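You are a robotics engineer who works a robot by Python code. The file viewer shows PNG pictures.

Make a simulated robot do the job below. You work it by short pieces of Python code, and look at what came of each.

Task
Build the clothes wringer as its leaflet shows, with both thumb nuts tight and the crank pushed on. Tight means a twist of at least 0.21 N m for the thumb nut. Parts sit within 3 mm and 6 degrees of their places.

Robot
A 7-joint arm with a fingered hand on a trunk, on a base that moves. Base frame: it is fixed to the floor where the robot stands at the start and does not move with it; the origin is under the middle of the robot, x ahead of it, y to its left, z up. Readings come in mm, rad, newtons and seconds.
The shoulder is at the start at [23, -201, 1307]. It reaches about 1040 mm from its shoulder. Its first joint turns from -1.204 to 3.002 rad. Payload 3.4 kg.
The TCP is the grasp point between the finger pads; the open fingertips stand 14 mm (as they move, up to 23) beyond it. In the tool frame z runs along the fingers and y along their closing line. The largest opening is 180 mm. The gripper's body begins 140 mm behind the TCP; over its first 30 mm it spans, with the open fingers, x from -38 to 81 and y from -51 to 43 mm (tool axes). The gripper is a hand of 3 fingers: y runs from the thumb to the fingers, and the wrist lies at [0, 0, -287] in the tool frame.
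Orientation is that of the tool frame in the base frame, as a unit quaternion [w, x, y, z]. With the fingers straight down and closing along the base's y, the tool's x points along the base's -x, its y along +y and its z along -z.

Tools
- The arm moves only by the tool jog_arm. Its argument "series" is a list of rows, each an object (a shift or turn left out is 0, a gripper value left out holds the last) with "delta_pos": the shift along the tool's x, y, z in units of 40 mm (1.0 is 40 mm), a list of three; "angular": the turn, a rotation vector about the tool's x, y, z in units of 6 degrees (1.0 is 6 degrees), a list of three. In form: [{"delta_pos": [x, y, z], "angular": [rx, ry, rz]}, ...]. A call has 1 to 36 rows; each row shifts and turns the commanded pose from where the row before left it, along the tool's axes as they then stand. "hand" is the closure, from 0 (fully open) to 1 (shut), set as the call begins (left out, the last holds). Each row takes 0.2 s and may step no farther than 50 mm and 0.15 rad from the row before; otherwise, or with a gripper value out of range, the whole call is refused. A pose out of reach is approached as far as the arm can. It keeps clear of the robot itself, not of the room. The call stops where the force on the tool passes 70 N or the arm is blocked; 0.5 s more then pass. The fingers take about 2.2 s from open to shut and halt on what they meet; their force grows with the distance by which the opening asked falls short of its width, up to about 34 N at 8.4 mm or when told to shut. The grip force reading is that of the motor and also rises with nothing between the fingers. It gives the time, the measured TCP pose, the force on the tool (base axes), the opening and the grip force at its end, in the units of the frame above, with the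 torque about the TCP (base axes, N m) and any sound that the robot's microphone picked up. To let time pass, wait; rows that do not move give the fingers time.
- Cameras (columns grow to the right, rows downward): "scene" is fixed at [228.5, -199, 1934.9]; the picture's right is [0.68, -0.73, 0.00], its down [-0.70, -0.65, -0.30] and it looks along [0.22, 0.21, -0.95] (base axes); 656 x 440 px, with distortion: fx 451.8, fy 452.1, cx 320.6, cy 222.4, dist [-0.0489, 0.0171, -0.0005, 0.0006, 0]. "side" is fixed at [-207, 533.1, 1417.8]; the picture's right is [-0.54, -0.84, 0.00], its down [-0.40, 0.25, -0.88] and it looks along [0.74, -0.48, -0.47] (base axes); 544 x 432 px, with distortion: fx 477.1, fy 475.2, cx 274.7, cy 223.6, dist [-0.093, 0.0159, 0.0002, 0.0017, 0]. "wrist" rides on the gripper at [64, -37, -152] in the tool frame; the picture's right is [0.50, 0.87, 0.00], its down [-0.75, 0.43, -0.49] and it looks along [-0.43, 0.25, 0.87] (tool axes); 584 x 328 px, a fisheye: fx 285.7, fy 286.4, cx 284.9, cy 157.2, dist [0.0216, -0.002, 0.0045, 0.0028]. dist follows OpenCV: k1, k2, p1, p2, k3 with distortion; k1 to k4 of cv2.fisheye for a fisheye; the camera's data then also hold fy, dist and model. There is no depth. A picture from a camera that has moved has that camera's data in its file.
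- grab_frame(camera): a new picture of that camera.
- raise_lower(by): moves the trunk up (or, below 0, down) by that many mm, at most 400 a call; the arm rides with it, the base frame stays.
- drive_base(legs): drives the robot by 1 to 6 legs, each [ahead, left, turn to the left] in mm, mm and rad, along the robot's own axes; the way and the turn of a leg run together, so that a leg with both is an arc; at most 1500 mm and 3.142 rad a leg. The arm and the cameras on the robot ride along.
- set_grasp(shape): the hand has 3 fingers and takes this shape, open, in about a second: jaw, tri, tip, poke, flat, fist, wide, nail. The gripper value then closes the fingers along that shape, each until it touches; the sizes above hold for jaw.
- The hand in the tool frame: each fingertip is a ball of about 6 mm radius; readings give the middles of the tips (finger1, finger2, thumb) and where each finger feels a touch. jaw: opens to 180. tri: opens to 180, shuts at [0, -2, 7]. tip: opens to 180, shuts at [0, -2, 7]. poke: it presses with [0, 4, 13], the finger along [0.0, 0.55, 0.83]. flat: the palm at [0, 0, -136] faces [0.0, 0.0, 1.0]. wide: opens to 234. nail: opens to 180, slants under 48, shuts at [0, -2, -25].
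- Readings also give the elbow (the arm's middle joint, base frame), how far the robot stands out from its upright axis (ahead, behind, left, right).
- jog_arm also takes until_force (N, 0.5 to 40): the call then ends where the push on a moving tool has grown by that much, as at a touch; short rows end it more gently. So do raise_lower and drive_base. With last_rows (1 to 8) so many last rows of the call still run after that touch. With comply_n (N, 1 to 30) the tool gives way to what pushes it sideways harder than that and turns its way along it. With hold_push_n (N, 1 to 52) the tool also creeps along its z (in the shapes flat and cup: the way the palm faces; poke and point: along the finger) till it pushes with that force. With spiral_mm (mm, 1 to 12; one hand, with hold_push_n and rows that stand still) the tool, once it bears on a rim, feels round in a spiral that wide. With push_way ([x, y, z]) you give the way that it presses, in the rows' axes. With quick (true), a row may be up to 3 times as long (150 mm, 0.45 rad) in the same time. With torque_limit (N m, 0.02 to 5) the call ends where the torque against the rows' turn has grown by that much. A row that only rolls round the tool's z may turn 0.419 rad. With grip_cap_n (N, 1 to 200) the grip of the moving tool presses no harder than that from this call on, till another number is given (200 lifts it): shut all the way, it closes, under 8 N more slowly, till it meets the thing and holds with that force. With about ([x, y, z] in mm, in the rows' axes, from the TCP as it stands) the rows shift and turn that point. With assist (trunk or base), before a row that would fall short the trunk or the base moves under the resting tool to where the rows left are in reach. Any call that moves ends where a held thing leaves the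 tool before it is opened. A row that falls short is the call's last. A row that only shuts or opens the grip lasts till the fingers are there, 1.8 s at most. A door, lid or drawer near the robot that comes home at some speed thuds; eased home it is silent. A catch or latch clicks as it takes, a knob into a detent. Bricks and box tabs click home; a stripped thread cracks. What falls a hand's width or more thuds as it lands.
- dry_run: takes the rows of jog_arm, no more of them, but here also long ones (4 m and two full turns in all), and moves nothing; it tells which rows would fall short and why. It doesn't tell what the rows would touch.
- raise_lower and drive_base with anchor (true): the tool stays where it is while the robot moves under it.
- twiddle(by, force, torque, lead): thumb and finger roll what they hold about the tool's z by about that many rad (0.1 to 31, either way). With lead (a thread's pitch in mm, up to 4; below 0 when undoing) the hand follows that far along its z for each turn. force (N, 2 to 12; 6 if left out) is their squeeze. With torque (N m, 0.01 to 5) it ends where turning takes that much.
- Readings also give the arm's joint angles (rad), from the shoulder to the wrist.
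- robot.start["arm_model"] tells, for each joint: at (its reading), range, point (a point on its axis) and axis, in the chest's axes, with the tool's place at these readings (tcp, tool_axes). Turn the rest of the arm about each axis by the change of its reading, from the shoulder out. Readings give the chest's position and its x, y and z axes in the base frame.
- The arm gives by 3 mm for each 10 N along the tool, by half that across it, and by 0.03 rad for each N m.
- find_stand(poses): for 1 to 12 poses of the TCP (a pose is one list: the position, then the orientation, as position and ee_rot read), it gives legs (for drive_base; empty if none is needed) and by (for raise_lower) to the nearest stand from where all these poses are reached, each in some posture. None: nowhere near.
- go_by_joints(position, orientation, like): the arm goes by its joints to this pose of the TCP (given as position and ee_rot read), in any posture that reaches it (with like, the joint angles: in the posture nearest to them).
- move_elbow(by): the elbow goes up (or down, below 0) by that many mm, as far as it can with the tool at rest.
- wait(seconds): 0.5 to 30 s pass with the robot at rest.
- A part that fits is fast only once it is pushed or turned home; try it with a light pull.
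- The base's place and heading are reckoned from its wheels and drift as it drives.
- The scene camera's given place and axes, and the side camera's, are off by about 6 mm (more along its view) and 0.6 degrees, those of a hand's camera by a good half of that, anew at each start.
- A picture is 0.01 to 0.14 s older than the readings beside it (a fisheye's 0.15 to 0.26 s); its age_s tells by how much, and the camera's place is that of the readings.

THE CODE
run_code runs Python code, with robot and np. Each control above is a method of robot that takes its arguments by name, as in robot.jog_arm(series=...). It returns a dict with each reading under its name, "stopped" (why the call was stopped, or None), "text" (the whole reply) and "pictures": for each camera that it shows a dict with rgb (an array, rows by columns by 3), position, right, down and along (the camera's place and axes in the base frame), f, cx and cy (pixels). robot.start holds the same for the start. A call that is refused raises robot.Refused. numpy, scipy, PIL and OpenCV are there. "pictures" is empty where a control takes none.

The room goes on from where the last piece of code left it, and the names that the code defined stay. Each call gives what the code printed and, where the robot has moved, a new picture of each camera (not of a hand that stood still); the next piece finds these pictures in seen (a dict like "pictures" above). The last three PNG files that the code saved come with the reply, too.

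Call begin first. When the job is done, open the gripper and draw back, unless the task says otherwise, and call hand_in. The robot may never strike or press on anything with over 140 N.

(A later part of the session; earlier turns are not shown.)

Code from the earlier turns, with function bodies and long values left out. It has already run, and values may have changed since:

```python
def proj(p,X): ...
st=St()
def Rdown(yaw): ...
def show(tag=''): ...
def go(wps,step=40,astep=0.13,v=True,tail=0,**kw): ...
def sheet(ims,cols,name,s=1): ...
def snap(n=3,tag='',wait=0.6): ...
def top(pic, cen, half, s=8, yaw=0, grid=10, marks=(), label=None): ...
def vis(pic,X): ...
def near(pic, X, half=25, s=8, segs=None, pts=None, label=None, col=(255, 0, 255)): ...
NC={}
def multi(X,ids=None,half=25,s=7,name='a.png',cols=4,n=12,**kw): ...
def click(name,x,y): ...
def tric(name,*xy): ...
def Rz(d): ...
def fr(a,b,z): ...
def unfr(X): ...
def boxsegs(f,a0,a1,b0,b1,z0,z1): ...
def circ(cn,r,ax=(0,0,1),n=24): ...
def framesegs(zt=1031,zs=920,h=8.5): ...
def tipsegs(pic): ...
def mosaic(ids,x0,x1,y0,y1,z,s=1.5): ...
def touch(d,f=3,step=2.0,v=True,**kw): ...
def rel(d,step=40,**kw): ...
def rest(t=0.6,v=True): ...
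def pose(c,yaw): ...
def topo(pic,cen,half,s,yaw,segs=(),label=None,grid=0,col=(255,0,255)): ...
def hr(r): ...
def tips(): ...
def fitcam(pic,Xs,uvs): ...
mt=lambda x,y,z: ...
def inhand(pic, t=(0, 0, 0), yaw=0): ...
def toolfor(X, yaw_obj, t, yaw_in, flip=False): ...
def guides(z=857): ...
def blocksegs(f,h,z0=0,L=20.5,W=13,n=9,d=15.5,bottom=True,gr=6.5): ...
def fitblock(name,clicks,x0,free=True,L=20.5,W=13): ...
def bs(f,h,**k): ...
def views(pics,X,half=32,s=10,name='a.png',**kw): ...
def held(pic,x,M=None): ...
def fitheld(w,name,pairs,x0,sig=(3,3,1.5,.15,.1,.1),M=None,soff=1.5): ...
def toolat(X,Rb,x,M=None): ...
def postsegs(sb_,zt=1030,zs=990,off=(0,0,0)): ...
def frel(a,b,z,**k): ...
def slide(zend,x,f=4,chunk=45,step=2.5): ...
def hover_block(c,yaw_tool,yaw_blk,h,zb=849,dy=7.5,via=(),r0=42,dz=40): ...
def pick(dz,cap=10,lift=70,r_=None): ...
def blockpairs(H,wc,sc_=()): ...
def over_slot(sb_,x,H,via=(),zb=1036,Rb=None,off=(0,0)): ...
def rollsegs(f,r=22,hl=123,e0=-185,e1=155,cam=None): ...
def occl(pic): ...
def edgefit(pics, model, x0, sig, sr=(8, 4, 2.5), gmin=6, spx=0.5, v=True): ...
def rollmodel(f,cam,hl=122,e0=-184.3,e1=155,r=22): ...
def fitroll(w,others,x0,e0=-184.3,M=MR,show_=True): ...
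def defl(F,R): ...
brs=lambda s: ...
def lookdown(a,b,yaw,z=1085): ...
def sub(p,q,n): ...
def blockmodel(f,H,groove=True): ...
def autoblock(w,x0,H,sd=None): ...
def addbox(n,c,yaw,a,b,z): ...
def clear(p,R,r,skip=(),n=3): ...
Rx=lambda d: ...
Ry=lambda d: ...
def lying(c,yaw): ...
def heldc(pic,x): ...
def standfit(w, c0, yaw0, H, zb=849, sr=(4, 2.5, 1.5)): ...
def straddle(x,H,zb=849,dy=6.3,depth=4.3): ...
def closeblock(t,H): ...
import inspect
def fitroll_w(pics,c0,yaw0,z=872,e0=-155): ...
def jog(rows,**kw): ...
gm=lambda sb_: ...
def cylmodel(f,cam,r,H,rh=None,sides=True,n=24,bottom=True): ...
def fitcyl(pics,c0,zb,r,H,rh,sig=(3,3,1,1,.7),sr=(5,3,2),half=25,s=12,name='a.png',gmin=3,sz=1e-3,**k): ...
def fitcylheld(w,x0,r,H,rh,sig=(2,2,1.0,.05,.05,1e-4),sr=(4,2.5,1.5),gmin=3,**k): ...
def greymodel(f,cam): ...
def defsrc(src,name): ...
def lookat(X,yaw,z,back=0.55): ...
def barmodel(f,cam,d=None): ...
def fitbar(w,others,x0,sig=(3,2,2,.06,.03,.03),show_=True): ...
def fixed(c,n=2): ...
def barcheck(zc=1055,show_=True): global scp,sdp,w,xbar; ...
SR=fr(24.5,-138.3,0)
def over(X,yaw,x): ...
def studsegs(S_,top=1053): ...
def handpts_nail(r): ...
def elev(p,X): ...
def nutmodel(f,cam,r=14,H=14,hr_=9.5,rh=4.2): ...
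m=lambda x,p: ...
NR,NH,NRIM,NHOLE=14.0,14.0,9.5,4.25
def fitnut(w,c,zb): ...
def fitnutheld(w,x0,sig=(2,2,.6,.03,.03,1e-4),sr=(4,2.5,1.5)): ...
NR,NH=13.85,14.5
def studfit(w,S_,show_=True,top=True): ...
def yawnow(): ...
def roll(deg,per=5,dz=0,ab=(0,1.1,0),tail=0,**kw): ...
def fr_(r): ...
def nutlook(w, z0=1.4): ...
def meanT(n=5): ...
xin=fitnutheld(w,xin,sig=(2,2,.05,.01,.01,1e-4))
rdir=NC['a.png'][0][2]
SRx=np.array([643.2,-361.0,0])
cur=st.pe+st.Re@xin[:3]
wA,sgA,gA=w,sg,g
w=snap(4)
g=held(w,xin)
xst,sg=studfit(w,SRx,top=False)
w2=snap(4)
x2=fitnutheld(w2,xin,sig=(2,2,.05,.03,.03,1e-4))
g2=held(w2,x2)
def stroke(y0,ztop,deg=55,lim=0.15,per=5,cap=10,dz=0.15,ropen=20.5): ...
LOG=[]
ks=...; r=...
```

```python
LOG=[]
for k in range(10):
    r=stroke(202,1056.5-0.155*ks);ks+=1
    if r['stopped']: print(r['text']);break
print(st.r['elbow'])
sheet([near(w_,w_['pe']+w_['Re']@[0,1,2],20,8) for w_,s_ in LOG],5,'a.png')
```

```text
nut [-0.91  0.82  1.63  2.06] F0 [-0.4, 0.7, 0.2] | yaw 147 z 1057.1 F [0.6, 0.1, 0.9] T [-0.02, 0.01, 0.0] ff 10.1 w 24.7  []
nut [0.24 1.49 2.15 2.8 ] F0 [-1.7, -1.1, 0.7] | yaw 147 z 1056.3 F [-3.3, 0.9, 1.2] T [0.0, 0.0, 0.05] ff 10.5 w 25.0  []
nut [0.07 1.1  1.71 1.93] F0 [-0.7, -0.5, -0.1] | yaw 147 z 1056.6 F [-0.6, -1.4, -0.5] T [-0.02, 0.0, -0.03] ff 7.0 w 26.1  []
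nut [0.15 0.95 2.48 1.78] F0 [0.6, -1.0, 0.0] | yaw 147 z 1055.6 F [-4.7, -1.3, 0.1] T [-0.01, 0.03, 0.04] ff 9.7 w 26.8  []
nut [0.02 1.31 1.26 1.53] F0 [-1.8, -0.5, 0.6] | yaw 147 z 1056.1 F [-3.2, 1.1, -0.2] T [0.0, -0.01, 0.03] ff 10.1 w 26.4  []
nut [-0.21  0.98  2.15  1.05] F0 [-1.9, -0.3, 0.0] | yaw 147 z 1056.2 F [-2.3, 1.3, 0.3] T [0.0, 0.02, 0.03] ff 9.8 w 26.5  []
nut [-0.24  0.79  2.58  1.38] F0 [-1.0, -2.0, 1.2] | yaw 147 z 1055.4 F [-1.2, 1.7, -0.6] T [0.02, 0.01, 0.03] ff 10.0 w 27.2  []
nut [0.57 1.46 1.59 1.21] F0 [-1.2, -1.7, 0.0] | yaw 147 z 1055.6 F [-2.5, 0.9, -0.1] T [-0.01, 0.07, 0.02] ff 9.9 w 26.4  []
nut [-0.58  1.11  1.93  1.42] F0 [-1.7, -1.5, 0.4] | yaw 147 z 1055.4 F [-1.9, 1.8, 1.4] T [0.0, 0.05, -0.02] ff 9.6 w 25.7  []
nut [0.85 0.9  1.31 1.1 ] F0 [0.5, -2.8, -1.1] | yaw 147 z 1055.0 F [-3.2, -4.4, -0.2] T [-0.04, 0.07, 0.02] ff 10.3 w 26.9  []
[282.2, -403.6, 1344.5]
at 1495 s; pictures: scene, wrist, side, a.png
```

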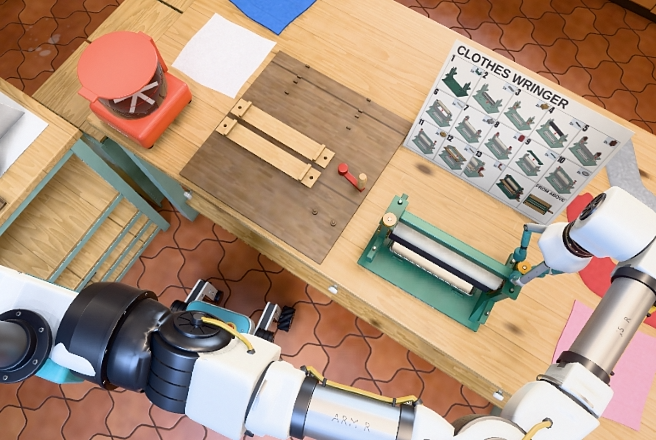

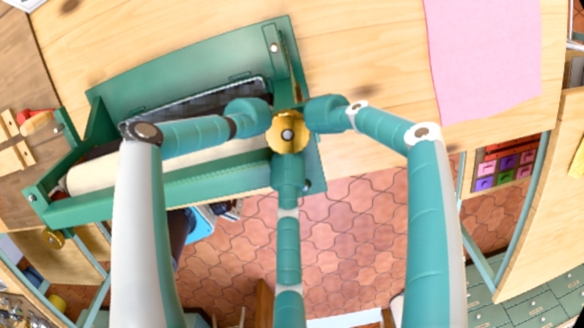

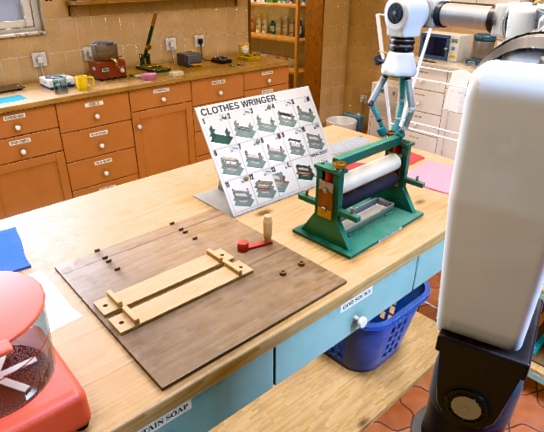

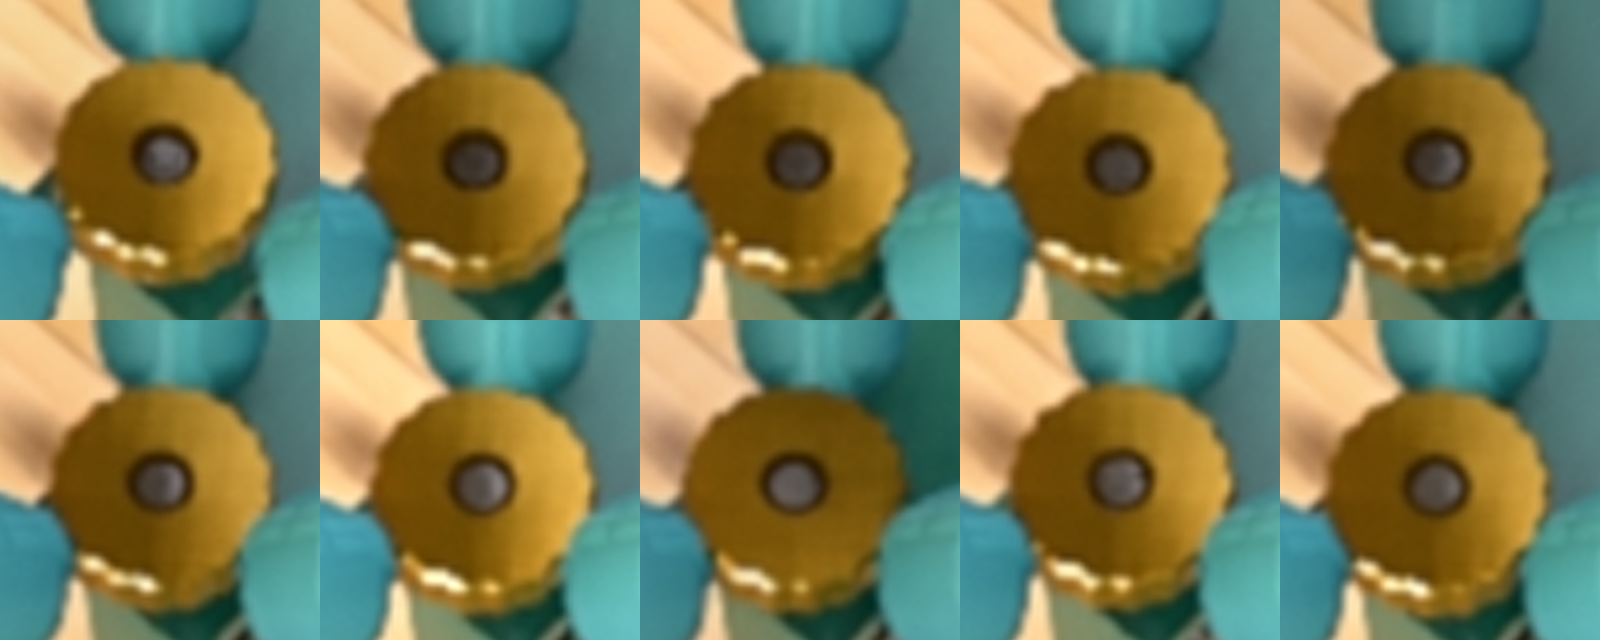

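```python
defsrc(inspect.getsource(stroke).replace("x[0]-0.0,x[1]-1.1","x[0]-0.3,x[1]-0.9"),'stroke')
LOG=[]
for k in range(12):
    r=stroke(202,max(1052.4,1056.5-0.155*ks),per=4);ks+=1
    if r['stopped'] or r['wrist_torque'][2]>0.13: print(r['text']);break
print(st.r['elbow'])
sheet([near(w_,w_['pe']+w_['Re']@[0,1,2],20,8) for w_,s_ in LOG],5,'a.png')
```

```text
nut [0.21 1.44 1.8  1.13] F0 [-1.3, -0.7, -0.4] | yaw 147 z 1055.7 F [-2.1, 2.4, -0.7] T [0.02, 0.02, 0.06] ff 9.8 w 27.1  []
nut [-0.79  0.65  3.16  1.28] F0 [1.8, 2.2, 1.0] | yaw 147 z 1055.3 F [2.2, -0.9, 2.2] T [-0.03, 0.01, 0.03] ff 9.4 w 27.1  []
nut [ 0.95  1.18  1.96 -0.86] F0 [-1.2, 0.6, 0.2] | yaw 147 z 1054.6 F [-2.8, 1.6, -1.1] T [0.0, 0.03, 0.04] ff 9.7 w 27.3  []
nut [-0.62  1.33  1.77  1.27] F0 [1.6, 2.4, 0.6] | yaw 147 z 1054.5 F [1.8, 0.1, 0.5] T [0.0, -0.02, 0.01] ff 7.9 w 25.6  []
nut [0.51 1.28 1.93 0.94] F0 [-1.0, -0.5, -0.5] | yaw 147 z 1054.4 F [-3.7, 3.7, 0.6] T [0.04, 0.03, 0.01] ff 10.0 w 24.6  []
nut [-0.09  0.36  1.92  0.97] F0 [-1.4, -0.7, -0.2] | yaw 147 z 1054.2 F [-2.6, 0.7, 0.1] T [-0.01, 0.01, 0.03] ff 10.1 w 25.1  []
nut [0.96 0.68 1.97 0.26] F0 [-0.8, -0.5, -0.2] | yaw 147 z 1054.5 F [-1.8, 2.6, -0.4] T [0.02, 0.04, 0.05] ff 9.7 w 23.9  []
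nut [-0.48  1.06  2.33  0.53] F0 [0.5, -0.8, -0.1] | yaw 147 z 1054.4 F [-1.9, 1.7, -0.6] T [0.02, 0.03, 0.01] ff 10.4 w 24.2  []
nut [0.14 0.67 2.   0.8 ] F0 [0.5, 0.2, -0.6] | yaw 147 z 1054.6 F [-1.0, 2.8, -0.6] T [0.01, 0.04, 0.05] ff 9.6 w 24.4  []
nut [0.17 0.3  2.53 0.29] F0 [-1.8, -0.6, -0.3] | yaw 147 z 1054.4 F [-3.8, 0.7, 0.1] T [0.0, -0.02, 0.15] ff 10.3 w 24.7  []
clock: 1576.2
position: [640.7, -361.9, 1054.5]
ee_rot: [-0.001, 0.959, -0.283, 0.001]
contact_force: [-3.8, 0.7, 0.1]
wrist_torque: [0.0, -0.02, 0.15]
width: 24.7
finger_force: 10.3
shape: jaw
fingertips: [[12.6, 13.0, 5.5], [-12.4, 8.6, 6.7], [0.4, -17.9, 6.0]]
touch: [[9.6, 10.1, 6.1], [-8.8, 6.0, 6.6], [-0.1, -14.4, 5.9]]
joint angles: [0.464, 1.745, -0.553, 1.248, -1.396, 1.527, -0.965]
elbow: [281.2, -401.5, 1354.3]
joints allow a turn about the tool's z of: [4.014, -1.92]
trunk travel left (down, up): [-407.0, 136.0]
robot x, y, heading: [6.9, 116.4, 0.443]
stands out: [457.0, 287.0, 269.0, 811.0]
chest position: [16.4, 108.9, 1297.9]
chest axes: [[0.903, 0.4294, -0.0145], [-0.4293, 0.9031, 0.0069], [0.016, 0.0, 0.9999]]
[281.2, -401.5, 1354.3]
at 1576 s; pictures: scene, wrist, side, a.png
```

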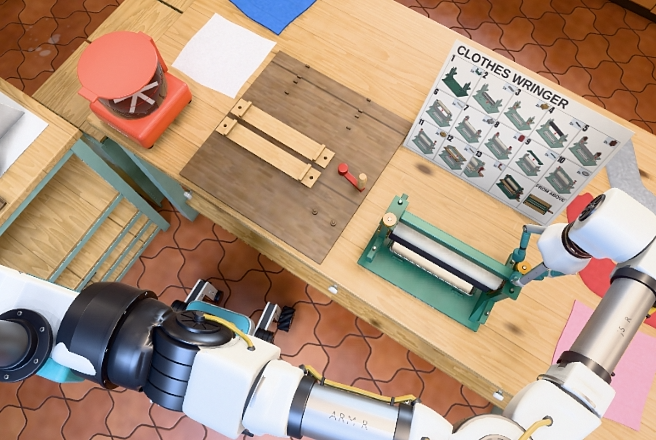

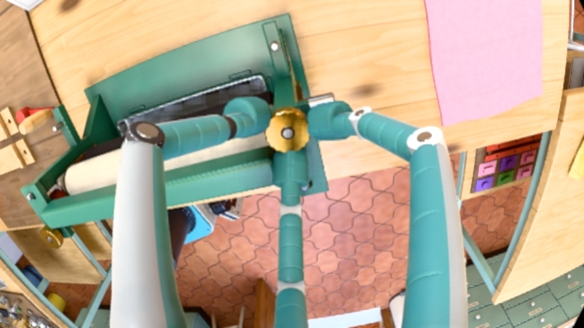

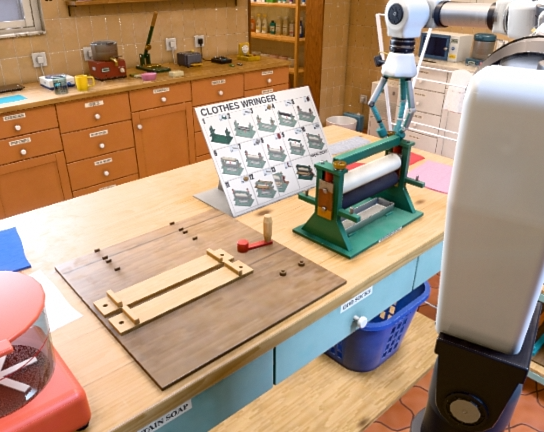

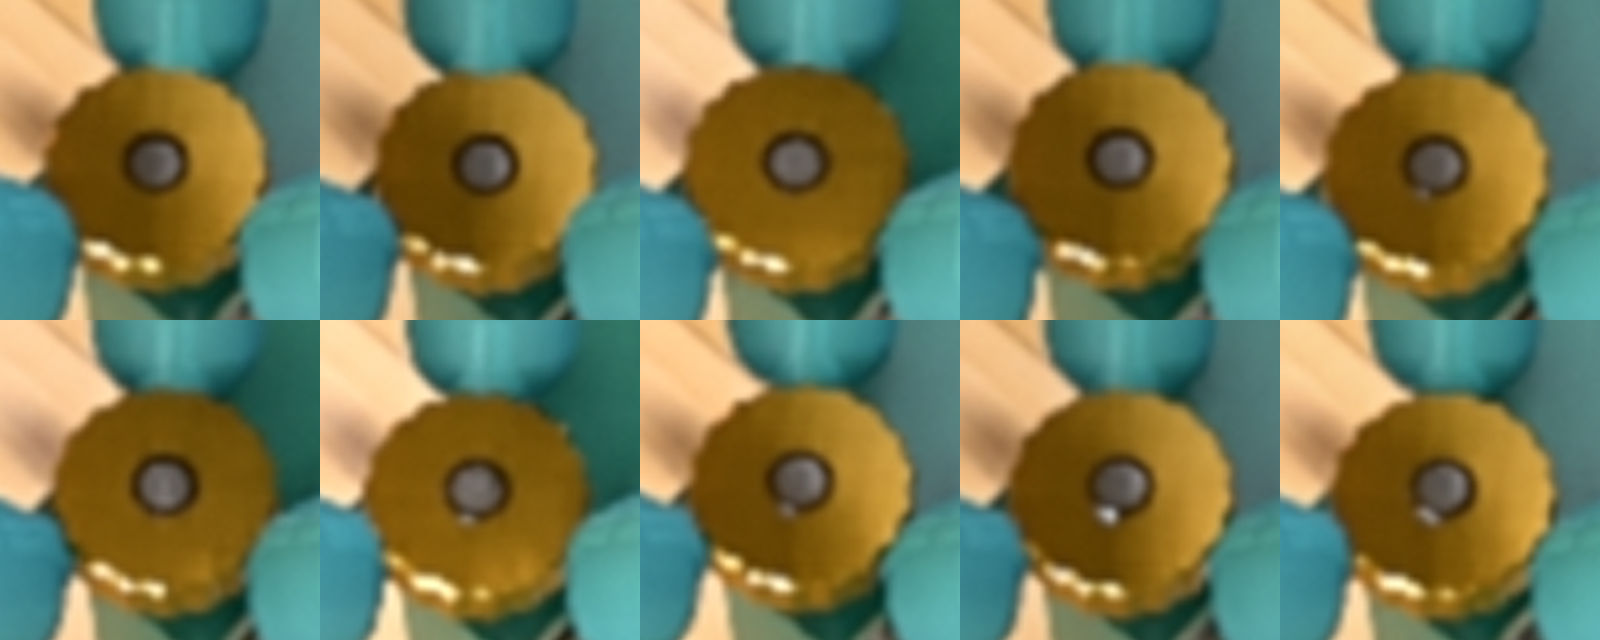

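```python
def regrip(y0,cap=20,ztop=1052.3):
    jog([{}],hand=hr(20.5));roll(-(y0-yawnow()),per=10)
    for i in range(2):
        w=snap(2,wait=0.5);nutlook.d=ztop-1053;x=nutlook(w,z0=st.pe[2]-ztop)
        d=np.array([x[0]+0.1,x[1]-1.1,0]);q=st.pe+st.Re@np.clip(0.8*d,-1.5,1.5);q[2]=1054.4
        go([(q,Rdown(y0))],v=False,astep=0.02);print('nut',x.round(2))
    print('free',meanT(5))
    jog([{}],hand=1,grip_cap_n=cap);print('gripped',meanT(3));tips()
def tighten(ymin,target=0.31,first=10):
    for k in range(16):
        dg=first if k==0 else 3.5
        if yawnow()-dg<ymin: break
        r=roll(dg,per=1.5,torque_limit=0.3 if k==0 else 0.15);T,F=meanT(4);print('yaw %.1f'%yawnow(),T,F,st.r['finger_force'],r['stopped'],[l for l in r['text'].split('\n') if 'sound' in l or 'heard' in l])
        if T[2]>target: break
    tips()
regrip(202);wa=snap(3);tighten(147);wb=snap(3)
sheet([near(w_,w_['pe']+w_['Re']@[0,1,2],26,13) for w_ in(wa,wb)],2,'a.png')
```

```text
nut [0.59 0.85 1.98 0.15]
nut [0.48 0.49 2.13 0.47]
free (array([-0.046,  0.01 , -0.034]), array([-0.5, -4.2,  0.3]))
gripped (array([-0.027, -0.013,  0.017]), array([1.8, 1.8, 0.3]))
   tips [[15.5, 9.2, 5.7], [-14.1, 9.4, 7.1], [-0.1, -14.4, 5.4]] touch [[11.7, 8.4, 6.2], [-11.7, 8.6, 7.9], [-0.6, -11.5, 5.6]] w 24.6 ff 20.0
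yaw 192.0 [-0.015 -0.012  0.165] [1.2 0.6 0. ] 20.4 None []
yaw 188.6 [ 0.    -0.028  0.205] [3.2 0.1 0. ] 19.9 None []
yaw 185.1 [ 0.    -0.025  0.208] [1.5 0.2 0.1] 20.0 None []
yaw 181.6 [ 0.028 -0.022  0.235] [ 1.   0.6 -0.1] 20.1 None []
yaw 178.1 [ 0.005 -0.05   0.218] [2.2 1.7 0.2] 19.8 None []
yaw 174.6 [-0.002 -0.02  -0.01 ] [-6.  -2.3  0.1] 20.0 None []
yaw 171.1 [ 0.01  -0.02   0.005] [-6.7 -1.8 -0.3] 20.3 None []
yaw 167.6 [-0.025  0.045  0.13 ] [-7.6 -2.4 -0.2] 20.5 None []
   !! position jump [-4.2  5.4  0.2]
yaw 164.1 [0.018 0.103 0.058] [-11.2   8.4  -0.2] 20.2 None []
yaw 160.6 [0.088 0.082 0.048] [-14.8  14.7   0. ] 19.9 None []
yaw 157.1 [0.078 0.103 0.032] [-15.3  14.6  -0.3] 19.8 None []
yaw 153.6 [0.078 0.08  0.075] [-14.3  16.    0.6] 19.3 None []
yaw 150.1 [0.07  0.102 0.085] [-13.7  15.8  -0.4] 20.3 None []
   tips [[-15.6, -8.5, -5.7], [-6.0, 7.8, 5.9], [-0.1, -8.9, 4.7]] touch [None, [-6.7, 6.8, 5.7], [1.8, -6.9, 5.4]] w 9.8 ff 20.3
at 1631 s; pictures: scene, wrist, side, a.png
```

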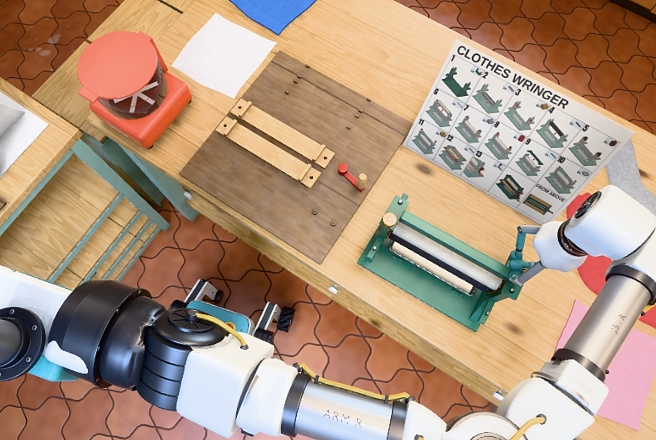

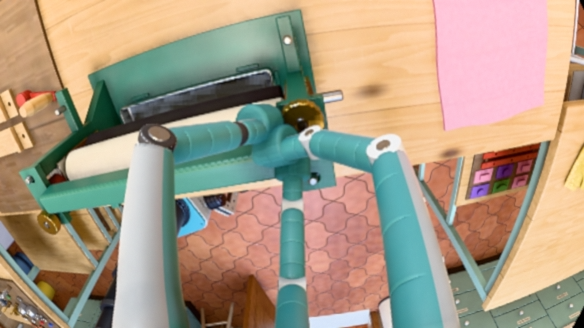

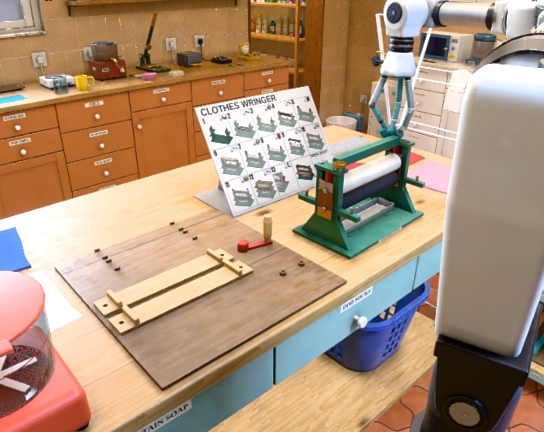

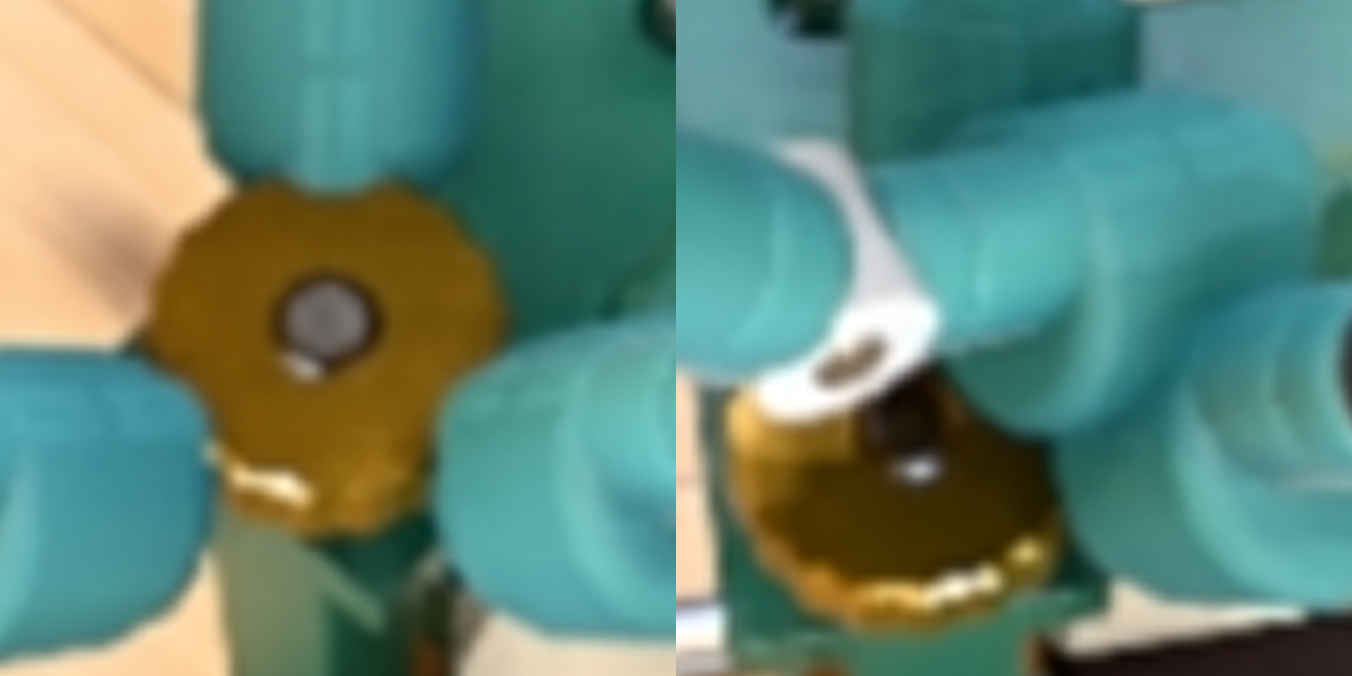

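```python
jog([{}]*2,hand=hr(9),grip_cap_n=2);show();tips()
rel([0,0,16],step=2,until_force=10);tips()
jog([{}],hand=hr(30),grip_cap_n=10);show();tips()
rel([0,0,14],step=5)
w=snap(4);sdp=fixed('side',5);scp=fixed('scene',5)
gb=lambda a,b,z:fr(a,b-0.3,z+1030)
ims=[near(p_,fr(0,sb_*138,1040),50,6,segs=barmodel(gb,p_['position'])+[circ(fr(-sb_*24.5,sb_*138-0.3,1052.2),14)]) for p_,sb_ in((sdp,1),(scp,1),(w,-1),(sdp,-1),(scp,-1))]
sheet(ims,3,'a.png')
```

```text
t 1632.6 est [ 637.  -355.3 1056. ] read [632.6, -353.5, 1057.3] F [-10.1, 3.8, 4.5] T [0.03, 0.09, 0.1] w 9.8 ff 2.3 
    > touch: [[-7.2, -1.1, 4.5], [-6.8, 4.5, 3.2], [1.9, -7.1, 5.2]]
   tips [[-6.9, -2.9, -1.6], [-5.0, 7.0, 6.5], [-0.2, -6.9, 6.8]] touch [[-7.2, -1.1, 4.5], [-6.8, 4.5, 3.2], [1.9, -7.1, 5.2]] w 9.8 ff 2.3
 t 1633.7 est [ 636.3 -356.  1061.3] read [635.7, -356.4, 1062.7] F [0.1, 2.1, 9.4] T [0.01, -0.01, -0.06] w 9.3 ff 2.4 STOP:stopped in row 3: the force on the tool changed by as much as was asked; the commanded pose now lies on the row's line, as far along as the tool got
    > touch: [[2.2, 1.3, 10.0], [-4.7, 5.1, 10.5], [1.2, -8.1, 10.9]]
   tips [[3.1, 0.5, 3.4], [-7.9, 5.9, 6.6], [0.8, -11.7, 7.4]] touch [[2.2, 1.3, 10.0], [-4.7, 5.1, 10.5], [1.2, -8.1, 10.9]] w 9.3 ff 2.4
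 t 1636.0 est [ 636.4 -356.  1061.9] read [636.5, -355.9, 1062.3] F [-1.0, 0.1, 0.3] T [-0.02, 0.0, 0.04] w 51.6 ff 0.1 
    > touch: [-, [-29.1, 15.0, 9.8], -]
   tips [[26.5, 16.1, 6.7], [-32.4, 18.0, 8.5], [0.2, -30.9, 6.5]] touch [None, [-29.1, 15.0, 9.8], None] w 51.6 ff 0.1
 t 1637.8 est [ 636.2 -356.  1073.9] read [635.6, -356.1, 1070.5] F [-0.5, 0.1, 0.1] T [0.0, -0.01, -0.02] w 49.0 ff 0.1
at 1638 s; pictures: scene, wrist, side, a.png
```

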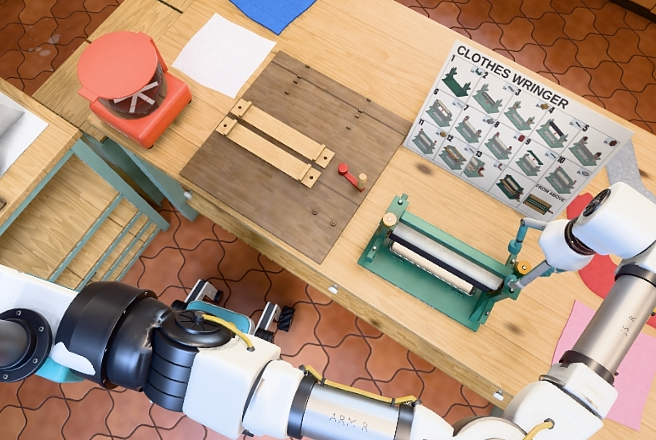

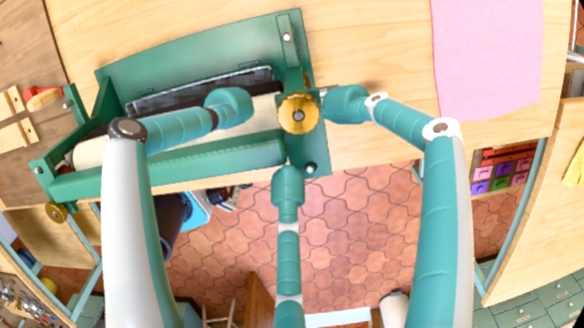

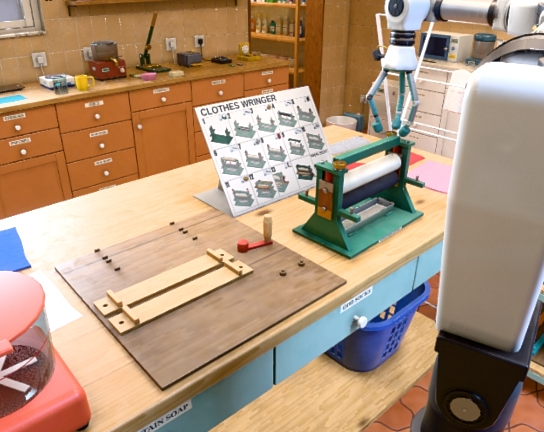

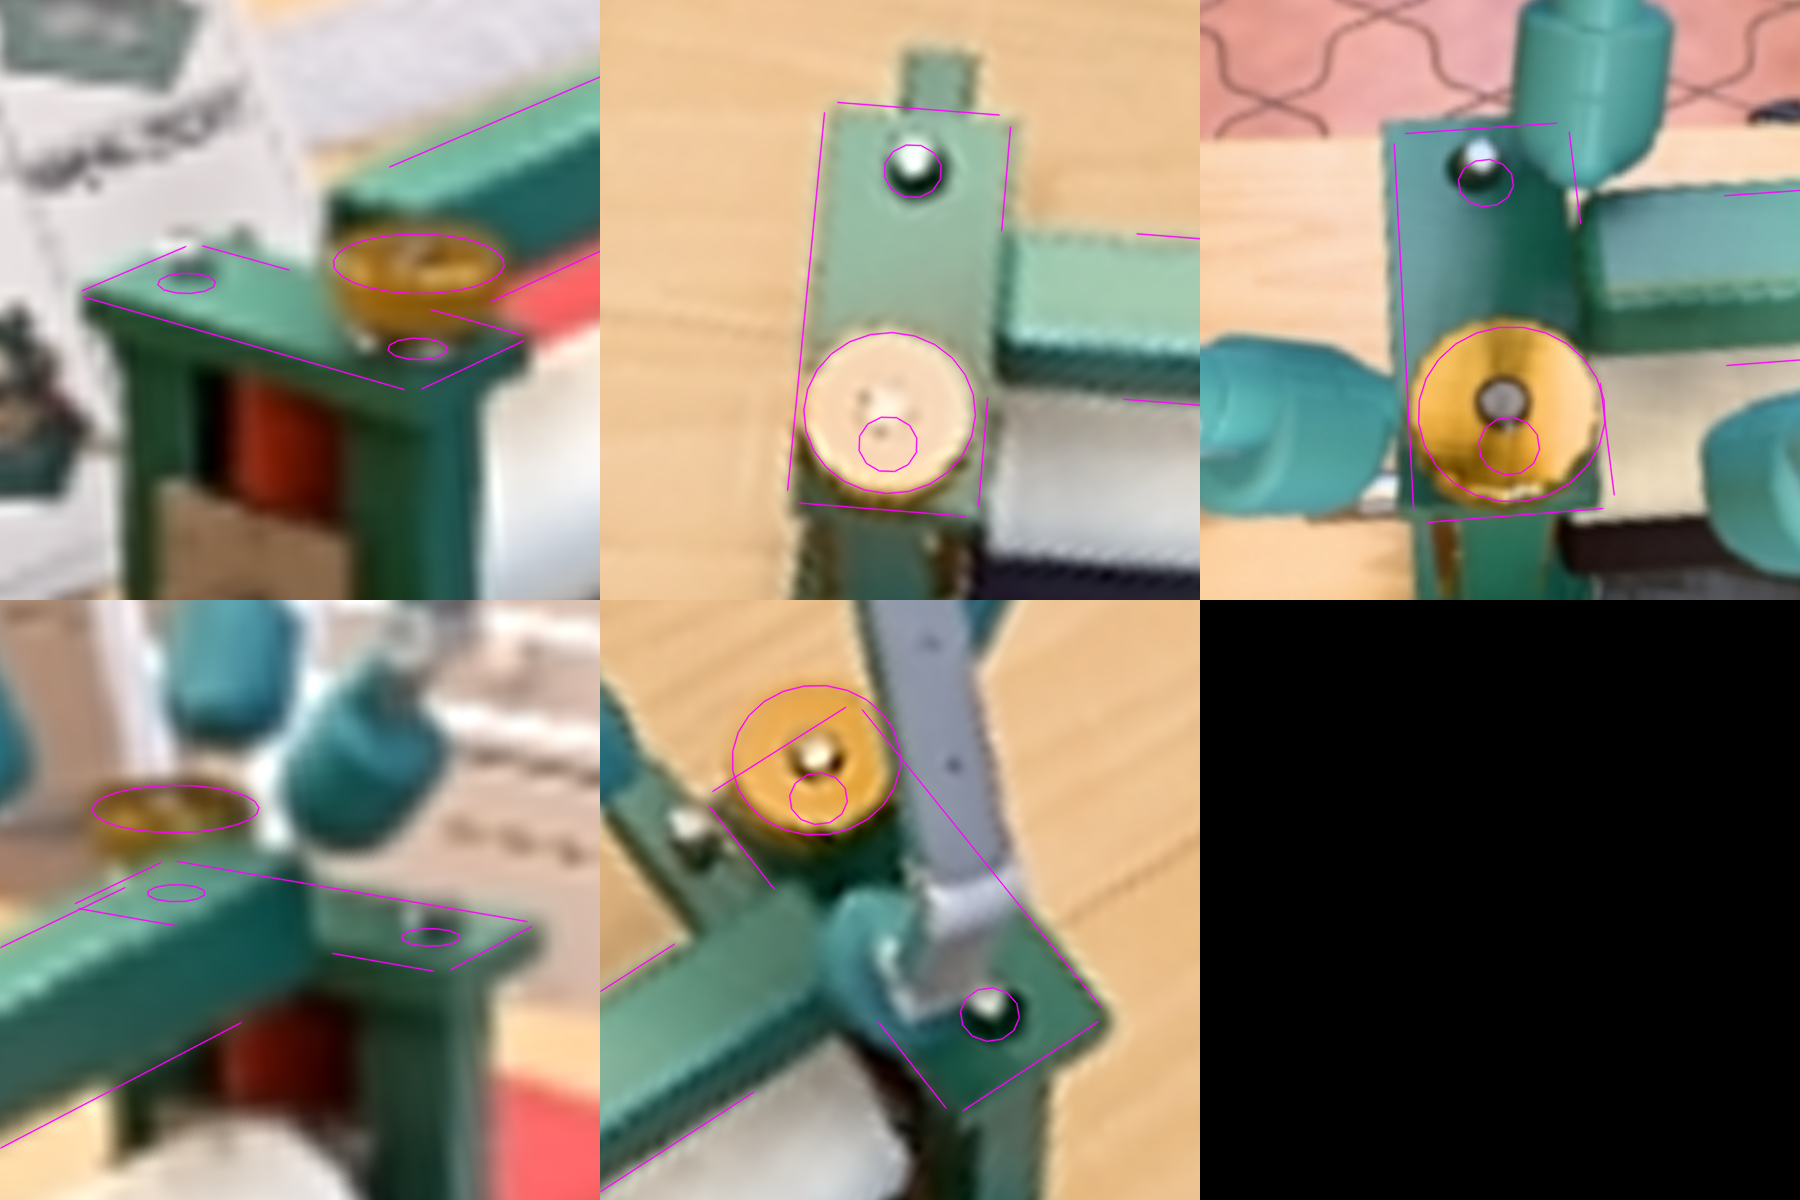

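```python
st.P+=np.diag([25.]*3+[.01**2]*3);st.lastp=None;st.lastq=None
R=Rdown(186)
go([(st.pe+[0,0,10],None),(SR+[0,0,1085],R)],step=8,astep=0.1,hand=hr(22))
go([(SR+[0,0,1072],R)],step=5);w=snap(3);nutlook.d=-0.7;x=nutlook(w,z0=st.pe[2]-1052.3);print(x)
rel(st.Re@[x[0],x[1]-0.8,0],v=False)
rel([0,0,-13],step=3,until_force=3)
r=touch([0,0,-8],2.5,0.5);tips()
w=snap(3);x=nutlook(w,z0=st.pe[2]-1052.3);print(x)
views([w],w['pe']+w['Re']@[0,1,2],half=32,s=12,segs=nutlook.segs)
```

```text
t 1640.8 est [ 642.7 -360.2 1081.3] read [642.7, -360.2, 1081.2] F [-0.1, -0.5, -0.1] T [-0.04, 0.01, 0.0] w 31.0 ff 0.0 
 t 1641.8 est [ 642.4 -363.  1072.7] read [642.0, -363.9, 1073.4] F [-0.8, -0.8, -0.1] T [-0.02, 0.02, 0.01] w 31.0 ff 0.2 
[ 0.499 -0.536 20.419 -0.906]
 t 1644.6 est [ 643.2 -362.  1059.7] read [643.4, -361.5, 1058.5] F [0.0, 0.1, 0.4] T [0.01, 0.0, 0.02] w 31.0 ff 0.0 
touch t 1648.4 est [ 643.4 -362.1 1051.7] read [644.3, -362.4, 1051.7] F [0.1, 0.5, 0.9] T [-0.01, -0.03, -0.01] w 31.0 ff 0.0 
    > touch: [-, [-18.8, 10.7, 15.2], -]
   tips [[18.9, 12.0, 8.7], [-18.7, 10.9, 8.7], [0.2, -22.5, 7.5]] touch [None, [-18.8, 10.7, 15.2], None] w 31.0 ff 0.0
[-1.325  0.864 -0.62   0.639]
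at 1649 s; pictures: scene, wrist, side, a.png
```

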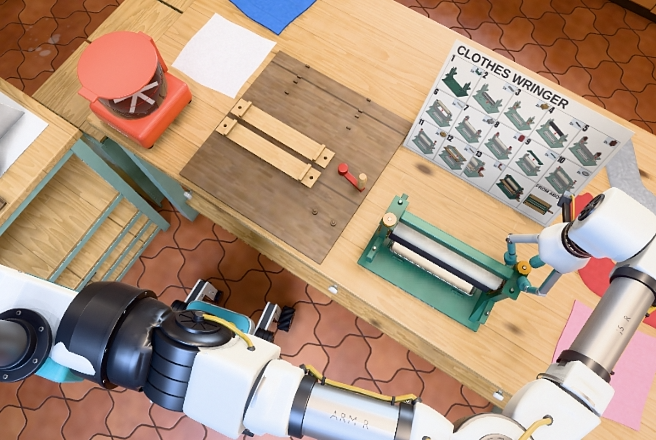

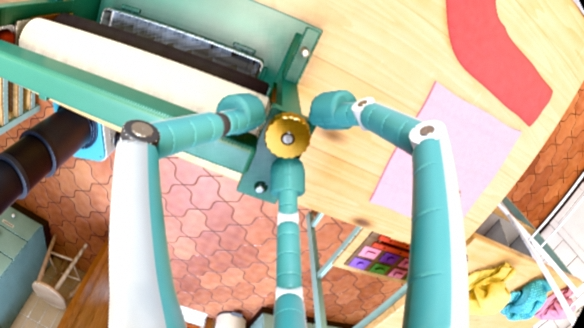

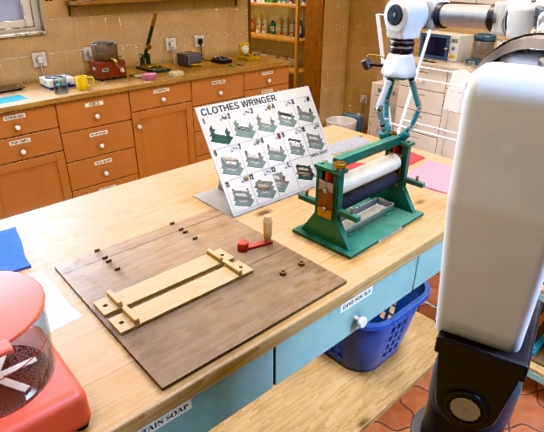

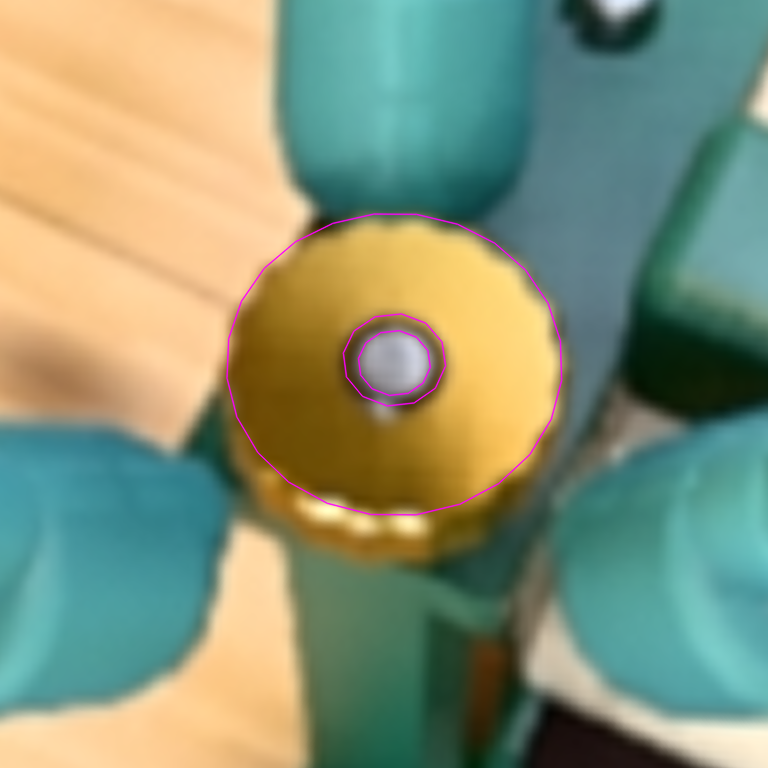

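```python
rel(st.Re@[-1.1,-0.1,-0.7],v=False)
print('free',meanT(5),st.r.get('touch'))
jog([{}],hand=1,grip_cap_n=16);print('gripped',meanT(3));tips()
def tighten(ymin,target=0.305,first=7):
    Tp=0
    for k in range(16):
        dg=first if k==0 else 3.5
        if yawnow()-dg<ymin: break
        r=roll(dg,per=1.5,torque_limit=0.3 if k==0 else 0.15);T,F=meanT(3);ft=np.array(st.r['fingertips'])
        print('yaw %.1f'%yawnow(),T,F,st.r['finger_force'],r['stopped'],ft.round(0).tolist(),[l for l in r['text'].split('\n') if 'sound' in l or 'heard' in l])
        if T[2]>target: break
        if T[2]<Tp-0.06 or np.linalg.norm(F)>7 or np.linalg.norm(ft[:,:2],axis=1).min()<13.5 or ft[:,2].min()<4: print('guard');jog([{}],hand=hr(22));break
        Tp=max(Tp,T[2])
    tips()
wa=snap(3);tighten(150);wb=snap(3)
sheet([near(w_,w_['pe']+w_['Re']@[0,1,2],26,13) for w_ in(wa,wb)],2,'a.png')
```

```text
free (array([-0.008,  0.008,  0.   ]), array([ 0. , -0. , -0.2])) None
gripped (array([ 0.   , -0.013, -0.02 ]), array([1.6, 1. , 0. ]))
   tips [[16.0, 8.7, 7.4], [-13.6, 7.7, 7.0], [0.1, -17.1, 6.8]] touch [[12.6, 7.8, 7.6], [-11.6, 6.1, 7.2], [-1.2, -14.2, 6.6]] w 22.6 ff 12.2
yaw 179.1 [-0.033 -0.027  0.17 ] [2.3 1.2 0.4] 16.0 None [[17.0, 8.0, 7.0], [-13.0, 9.0, 7.0], [1.0, -16.0, 6.0]] []
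yaw 175.6 [-0.007  0.007  0.03 ] [-4.7 -4.   0.2] 16.0 None [[12.0, 10.0, 8.0], [-12.0, 8.0, 6.0], [-1.0, -20.0, 7.0]] []
guard
   tips [[17.0, 9.9, 7.4], [-14.7, 7.6, 6.0], [0.2, -21.8, 6.8]] touch [[16.6, 8.9, 14.4], None, [0.2, -16.6, 7.9]] w 29.7 ff 0.0
at 1665 s; pictures: scene, wrist, side, a.png
```

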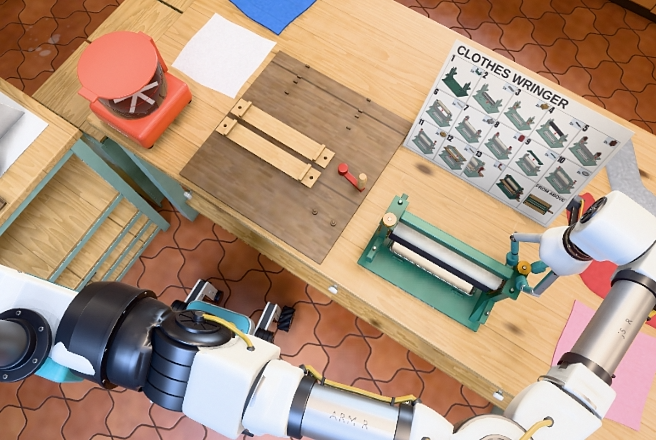

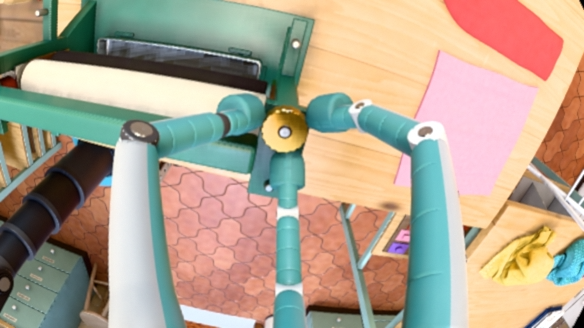

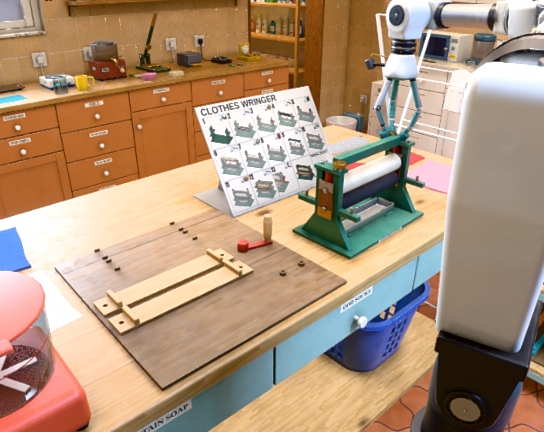

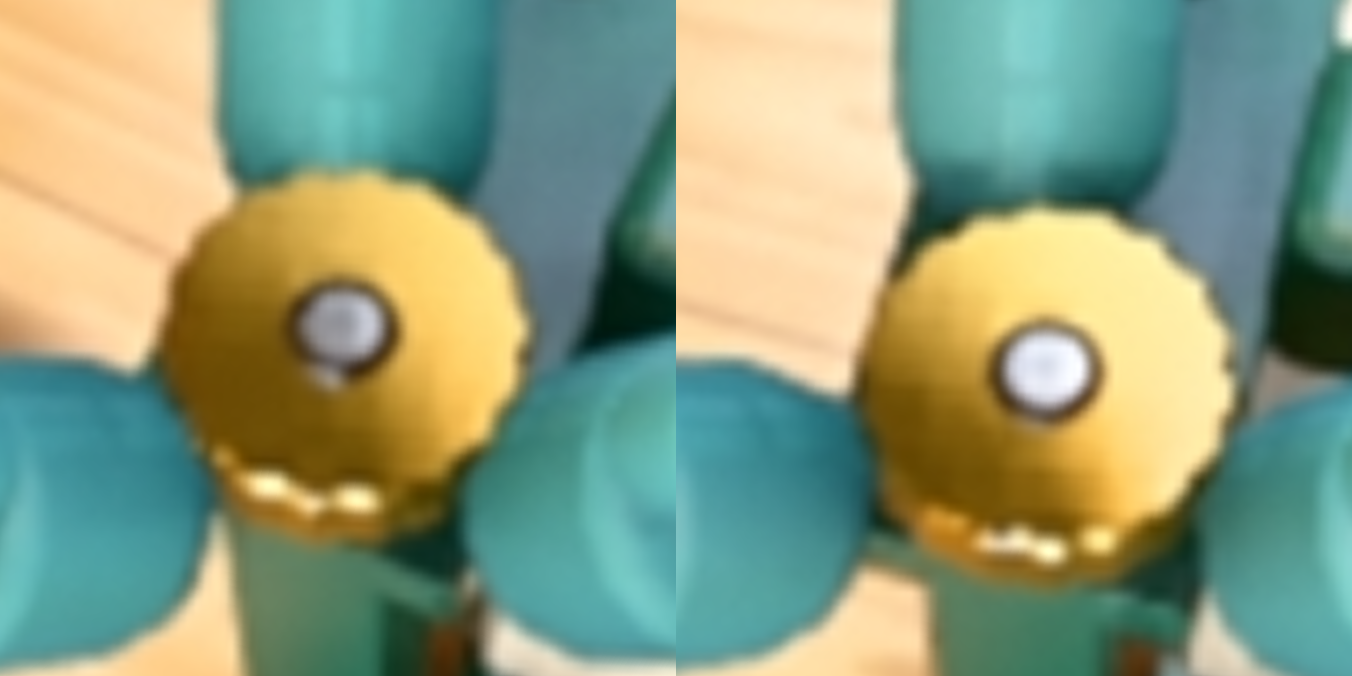

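```python
print(st.r['text']); print(st.pe,[k for k in vars(st)])
w=snap(3);x=nutlook(w,z0=st.pe[2]-1052.3);print(x)
rel([0,0,25],step=4,until_force=5)
for k in range(8):
    r=roll(3.5,per=1.5,torque_limit=0.15);w=snap(1);nutlook.d=-0.7
    u=proj(w,SR+[0,0,1052.3])
    def m(x,p): 
        f=lambda a,b,z:np.array([x[0]+a,x[1]+b,1052.3+z]);return [circ(f(0,0,0),NR),circ(f(0,0,0),NHOLE,n=12)]
    xx=edgefit([w],m,SR[:2],[4,4],sr=(6,4,2),gmin=3,spx=.3,v=False)
    print('yaw %.1f'%yawnow(),'est',st.pe.round(1),'read',r['position'],'nut-hand',(xx-st.pe[:2]).round(2),r['joint angles'] if 'joint angles' in r else r.get('joints'),[l for l in r['text'].split('\n') if 'chest pos' in l])
```

```text
clock: 1664.8
position: [639.4, -364.9, 1050.0]
ee_rot: [-0.001, 0.999, -0.04, -0.002]
contact_force: [-0.9, 0.9, 1.4]
mean force: [-0.38, 0.51, 0.71]
wrist_torque: [-0.04, -0.03, -0.01]
width: 29.2
finger_force: 0.1
shape: jaw
fingertips: [[17.0, 9.9, 7.4], [-14.7, 7.6, 6.0], [0.2, -21.8, 6.8]]
touch: [[16.9, 9.2, 13.7], -, [-0.3, -16.7, 7.3]]
joint angles: [0.485, 1.742, -0.585, 1.239, -1.395, 1.52, -1.471]
elbow: [280.6, -403.7, 1356.6]
trunk travel left (down, up): [-407.0, 136.0]
robot x, y, heading: [6.9, 116.5, 0.443]
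stands out: [465.0, 287.0, 269.0, 815.0]
chest position: [16.1, 108.8, 1301.1]
chest axes: [[0.9029, 0.4295, -0.0141], [-0.4295, 0.903, 0.0069], [0.0157, -0.0001, 0.9999]]
[ 642.003 -362.942 1051.391] ['r', 'log', 'p', 'R', 'pe', 'Re', 'P', 'lastq', 'lastp']
[ 0.376  2.474 -0.922  0.261]
 t 1667.2 est [ 642.1 -362.8 1076.5] read [642.4, -362.0, 1077.1] F [0.0, -0.8, 0.0] T [-0.02, 0.04, 0.0] w 31.9 ff 0.0 
yaw 172.1 est [ 642.1 -362.7 1076.4] read [641.8, -361.9, 1076.1] nut-hand [ 1.05 -0.21] [0.483, 1.738, -0.503, 1.236, -1.424, 1.588, -1.401] ['chest position: [16.4, 108.6, 1301.1]']
yaw 168.6 est [ 642.1 -362.7 1076.4] read [642.1, -361.5, 1076.2] nut-hand [ 0.74 -0.76] [0.476, 1.733, -0.492, 1.232, -1.429, 1.595, -1.339] ['chest position: [16.4, 108.5, 1301.1]']
yaw 165.1 est [ 642.2 -362.7 1076.4] read [642.2, -361.8, 1076.5] nut-hand [ 0.76 -0.25] [0.471, 1.733, -0.485, 1.23, -1.433, 1.599, -1.278] ['chest position: [16.4, 108.5, 1301.1]']
yaw 161.6 est [ 642.3 -362.6 1076.5] read [642.7, -362.1, 1076.8] nut-hand [-0.05  0.32] [0.469, 1.735, -0.487, 1.23, -1.429, 1.593, -1.222] ['chest position: [16.6, 108.5, 1301.1]']
yaw 158.1 est [ 642.5 -362.7 1076.4] read [643.0, -362.5, 1076.4] nut-hand [0.75 0.33] [0.471, 1.744, -0.501, 1.237, -1.417, 1.581, -1.157] ['chest position: [16.2, 108.6, 1301.1]']
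yaw 154.6 est [ 642.6 -362.7 1076.4] read [642.7, -362.7, 1076.2] nut-hand [ 1.03 -0.06] [0.466, 1.74, -0.49, 1.232, -1.419, 1.588, -1.1] ['chest position: [16.4, 108.5, 1301.1]']
yaw 151.1 est [ 642.6 -362.7 1076.4] read [642.8, -363.0, 1076.6] nut-hand [1.2  0.59] [0.463, 1.742, -0.489, 1.234, -1.421, 1.587, -1.038] ['chest position: [16.3, 108.5, 1301.1]']
yaw 147.6 est [ 642.9 -362.6 1076.8] read [643.7, -362.0, 1078.9] nut-hand [ 0.43 -0.02] [0.459, 1.74, -0.482, 1.229, -1.419, 1.59, -0.977] ['chest position: [16.5, 108.5, 1301.1]']
at 1681 s; pictures: scene, wrist, side
```

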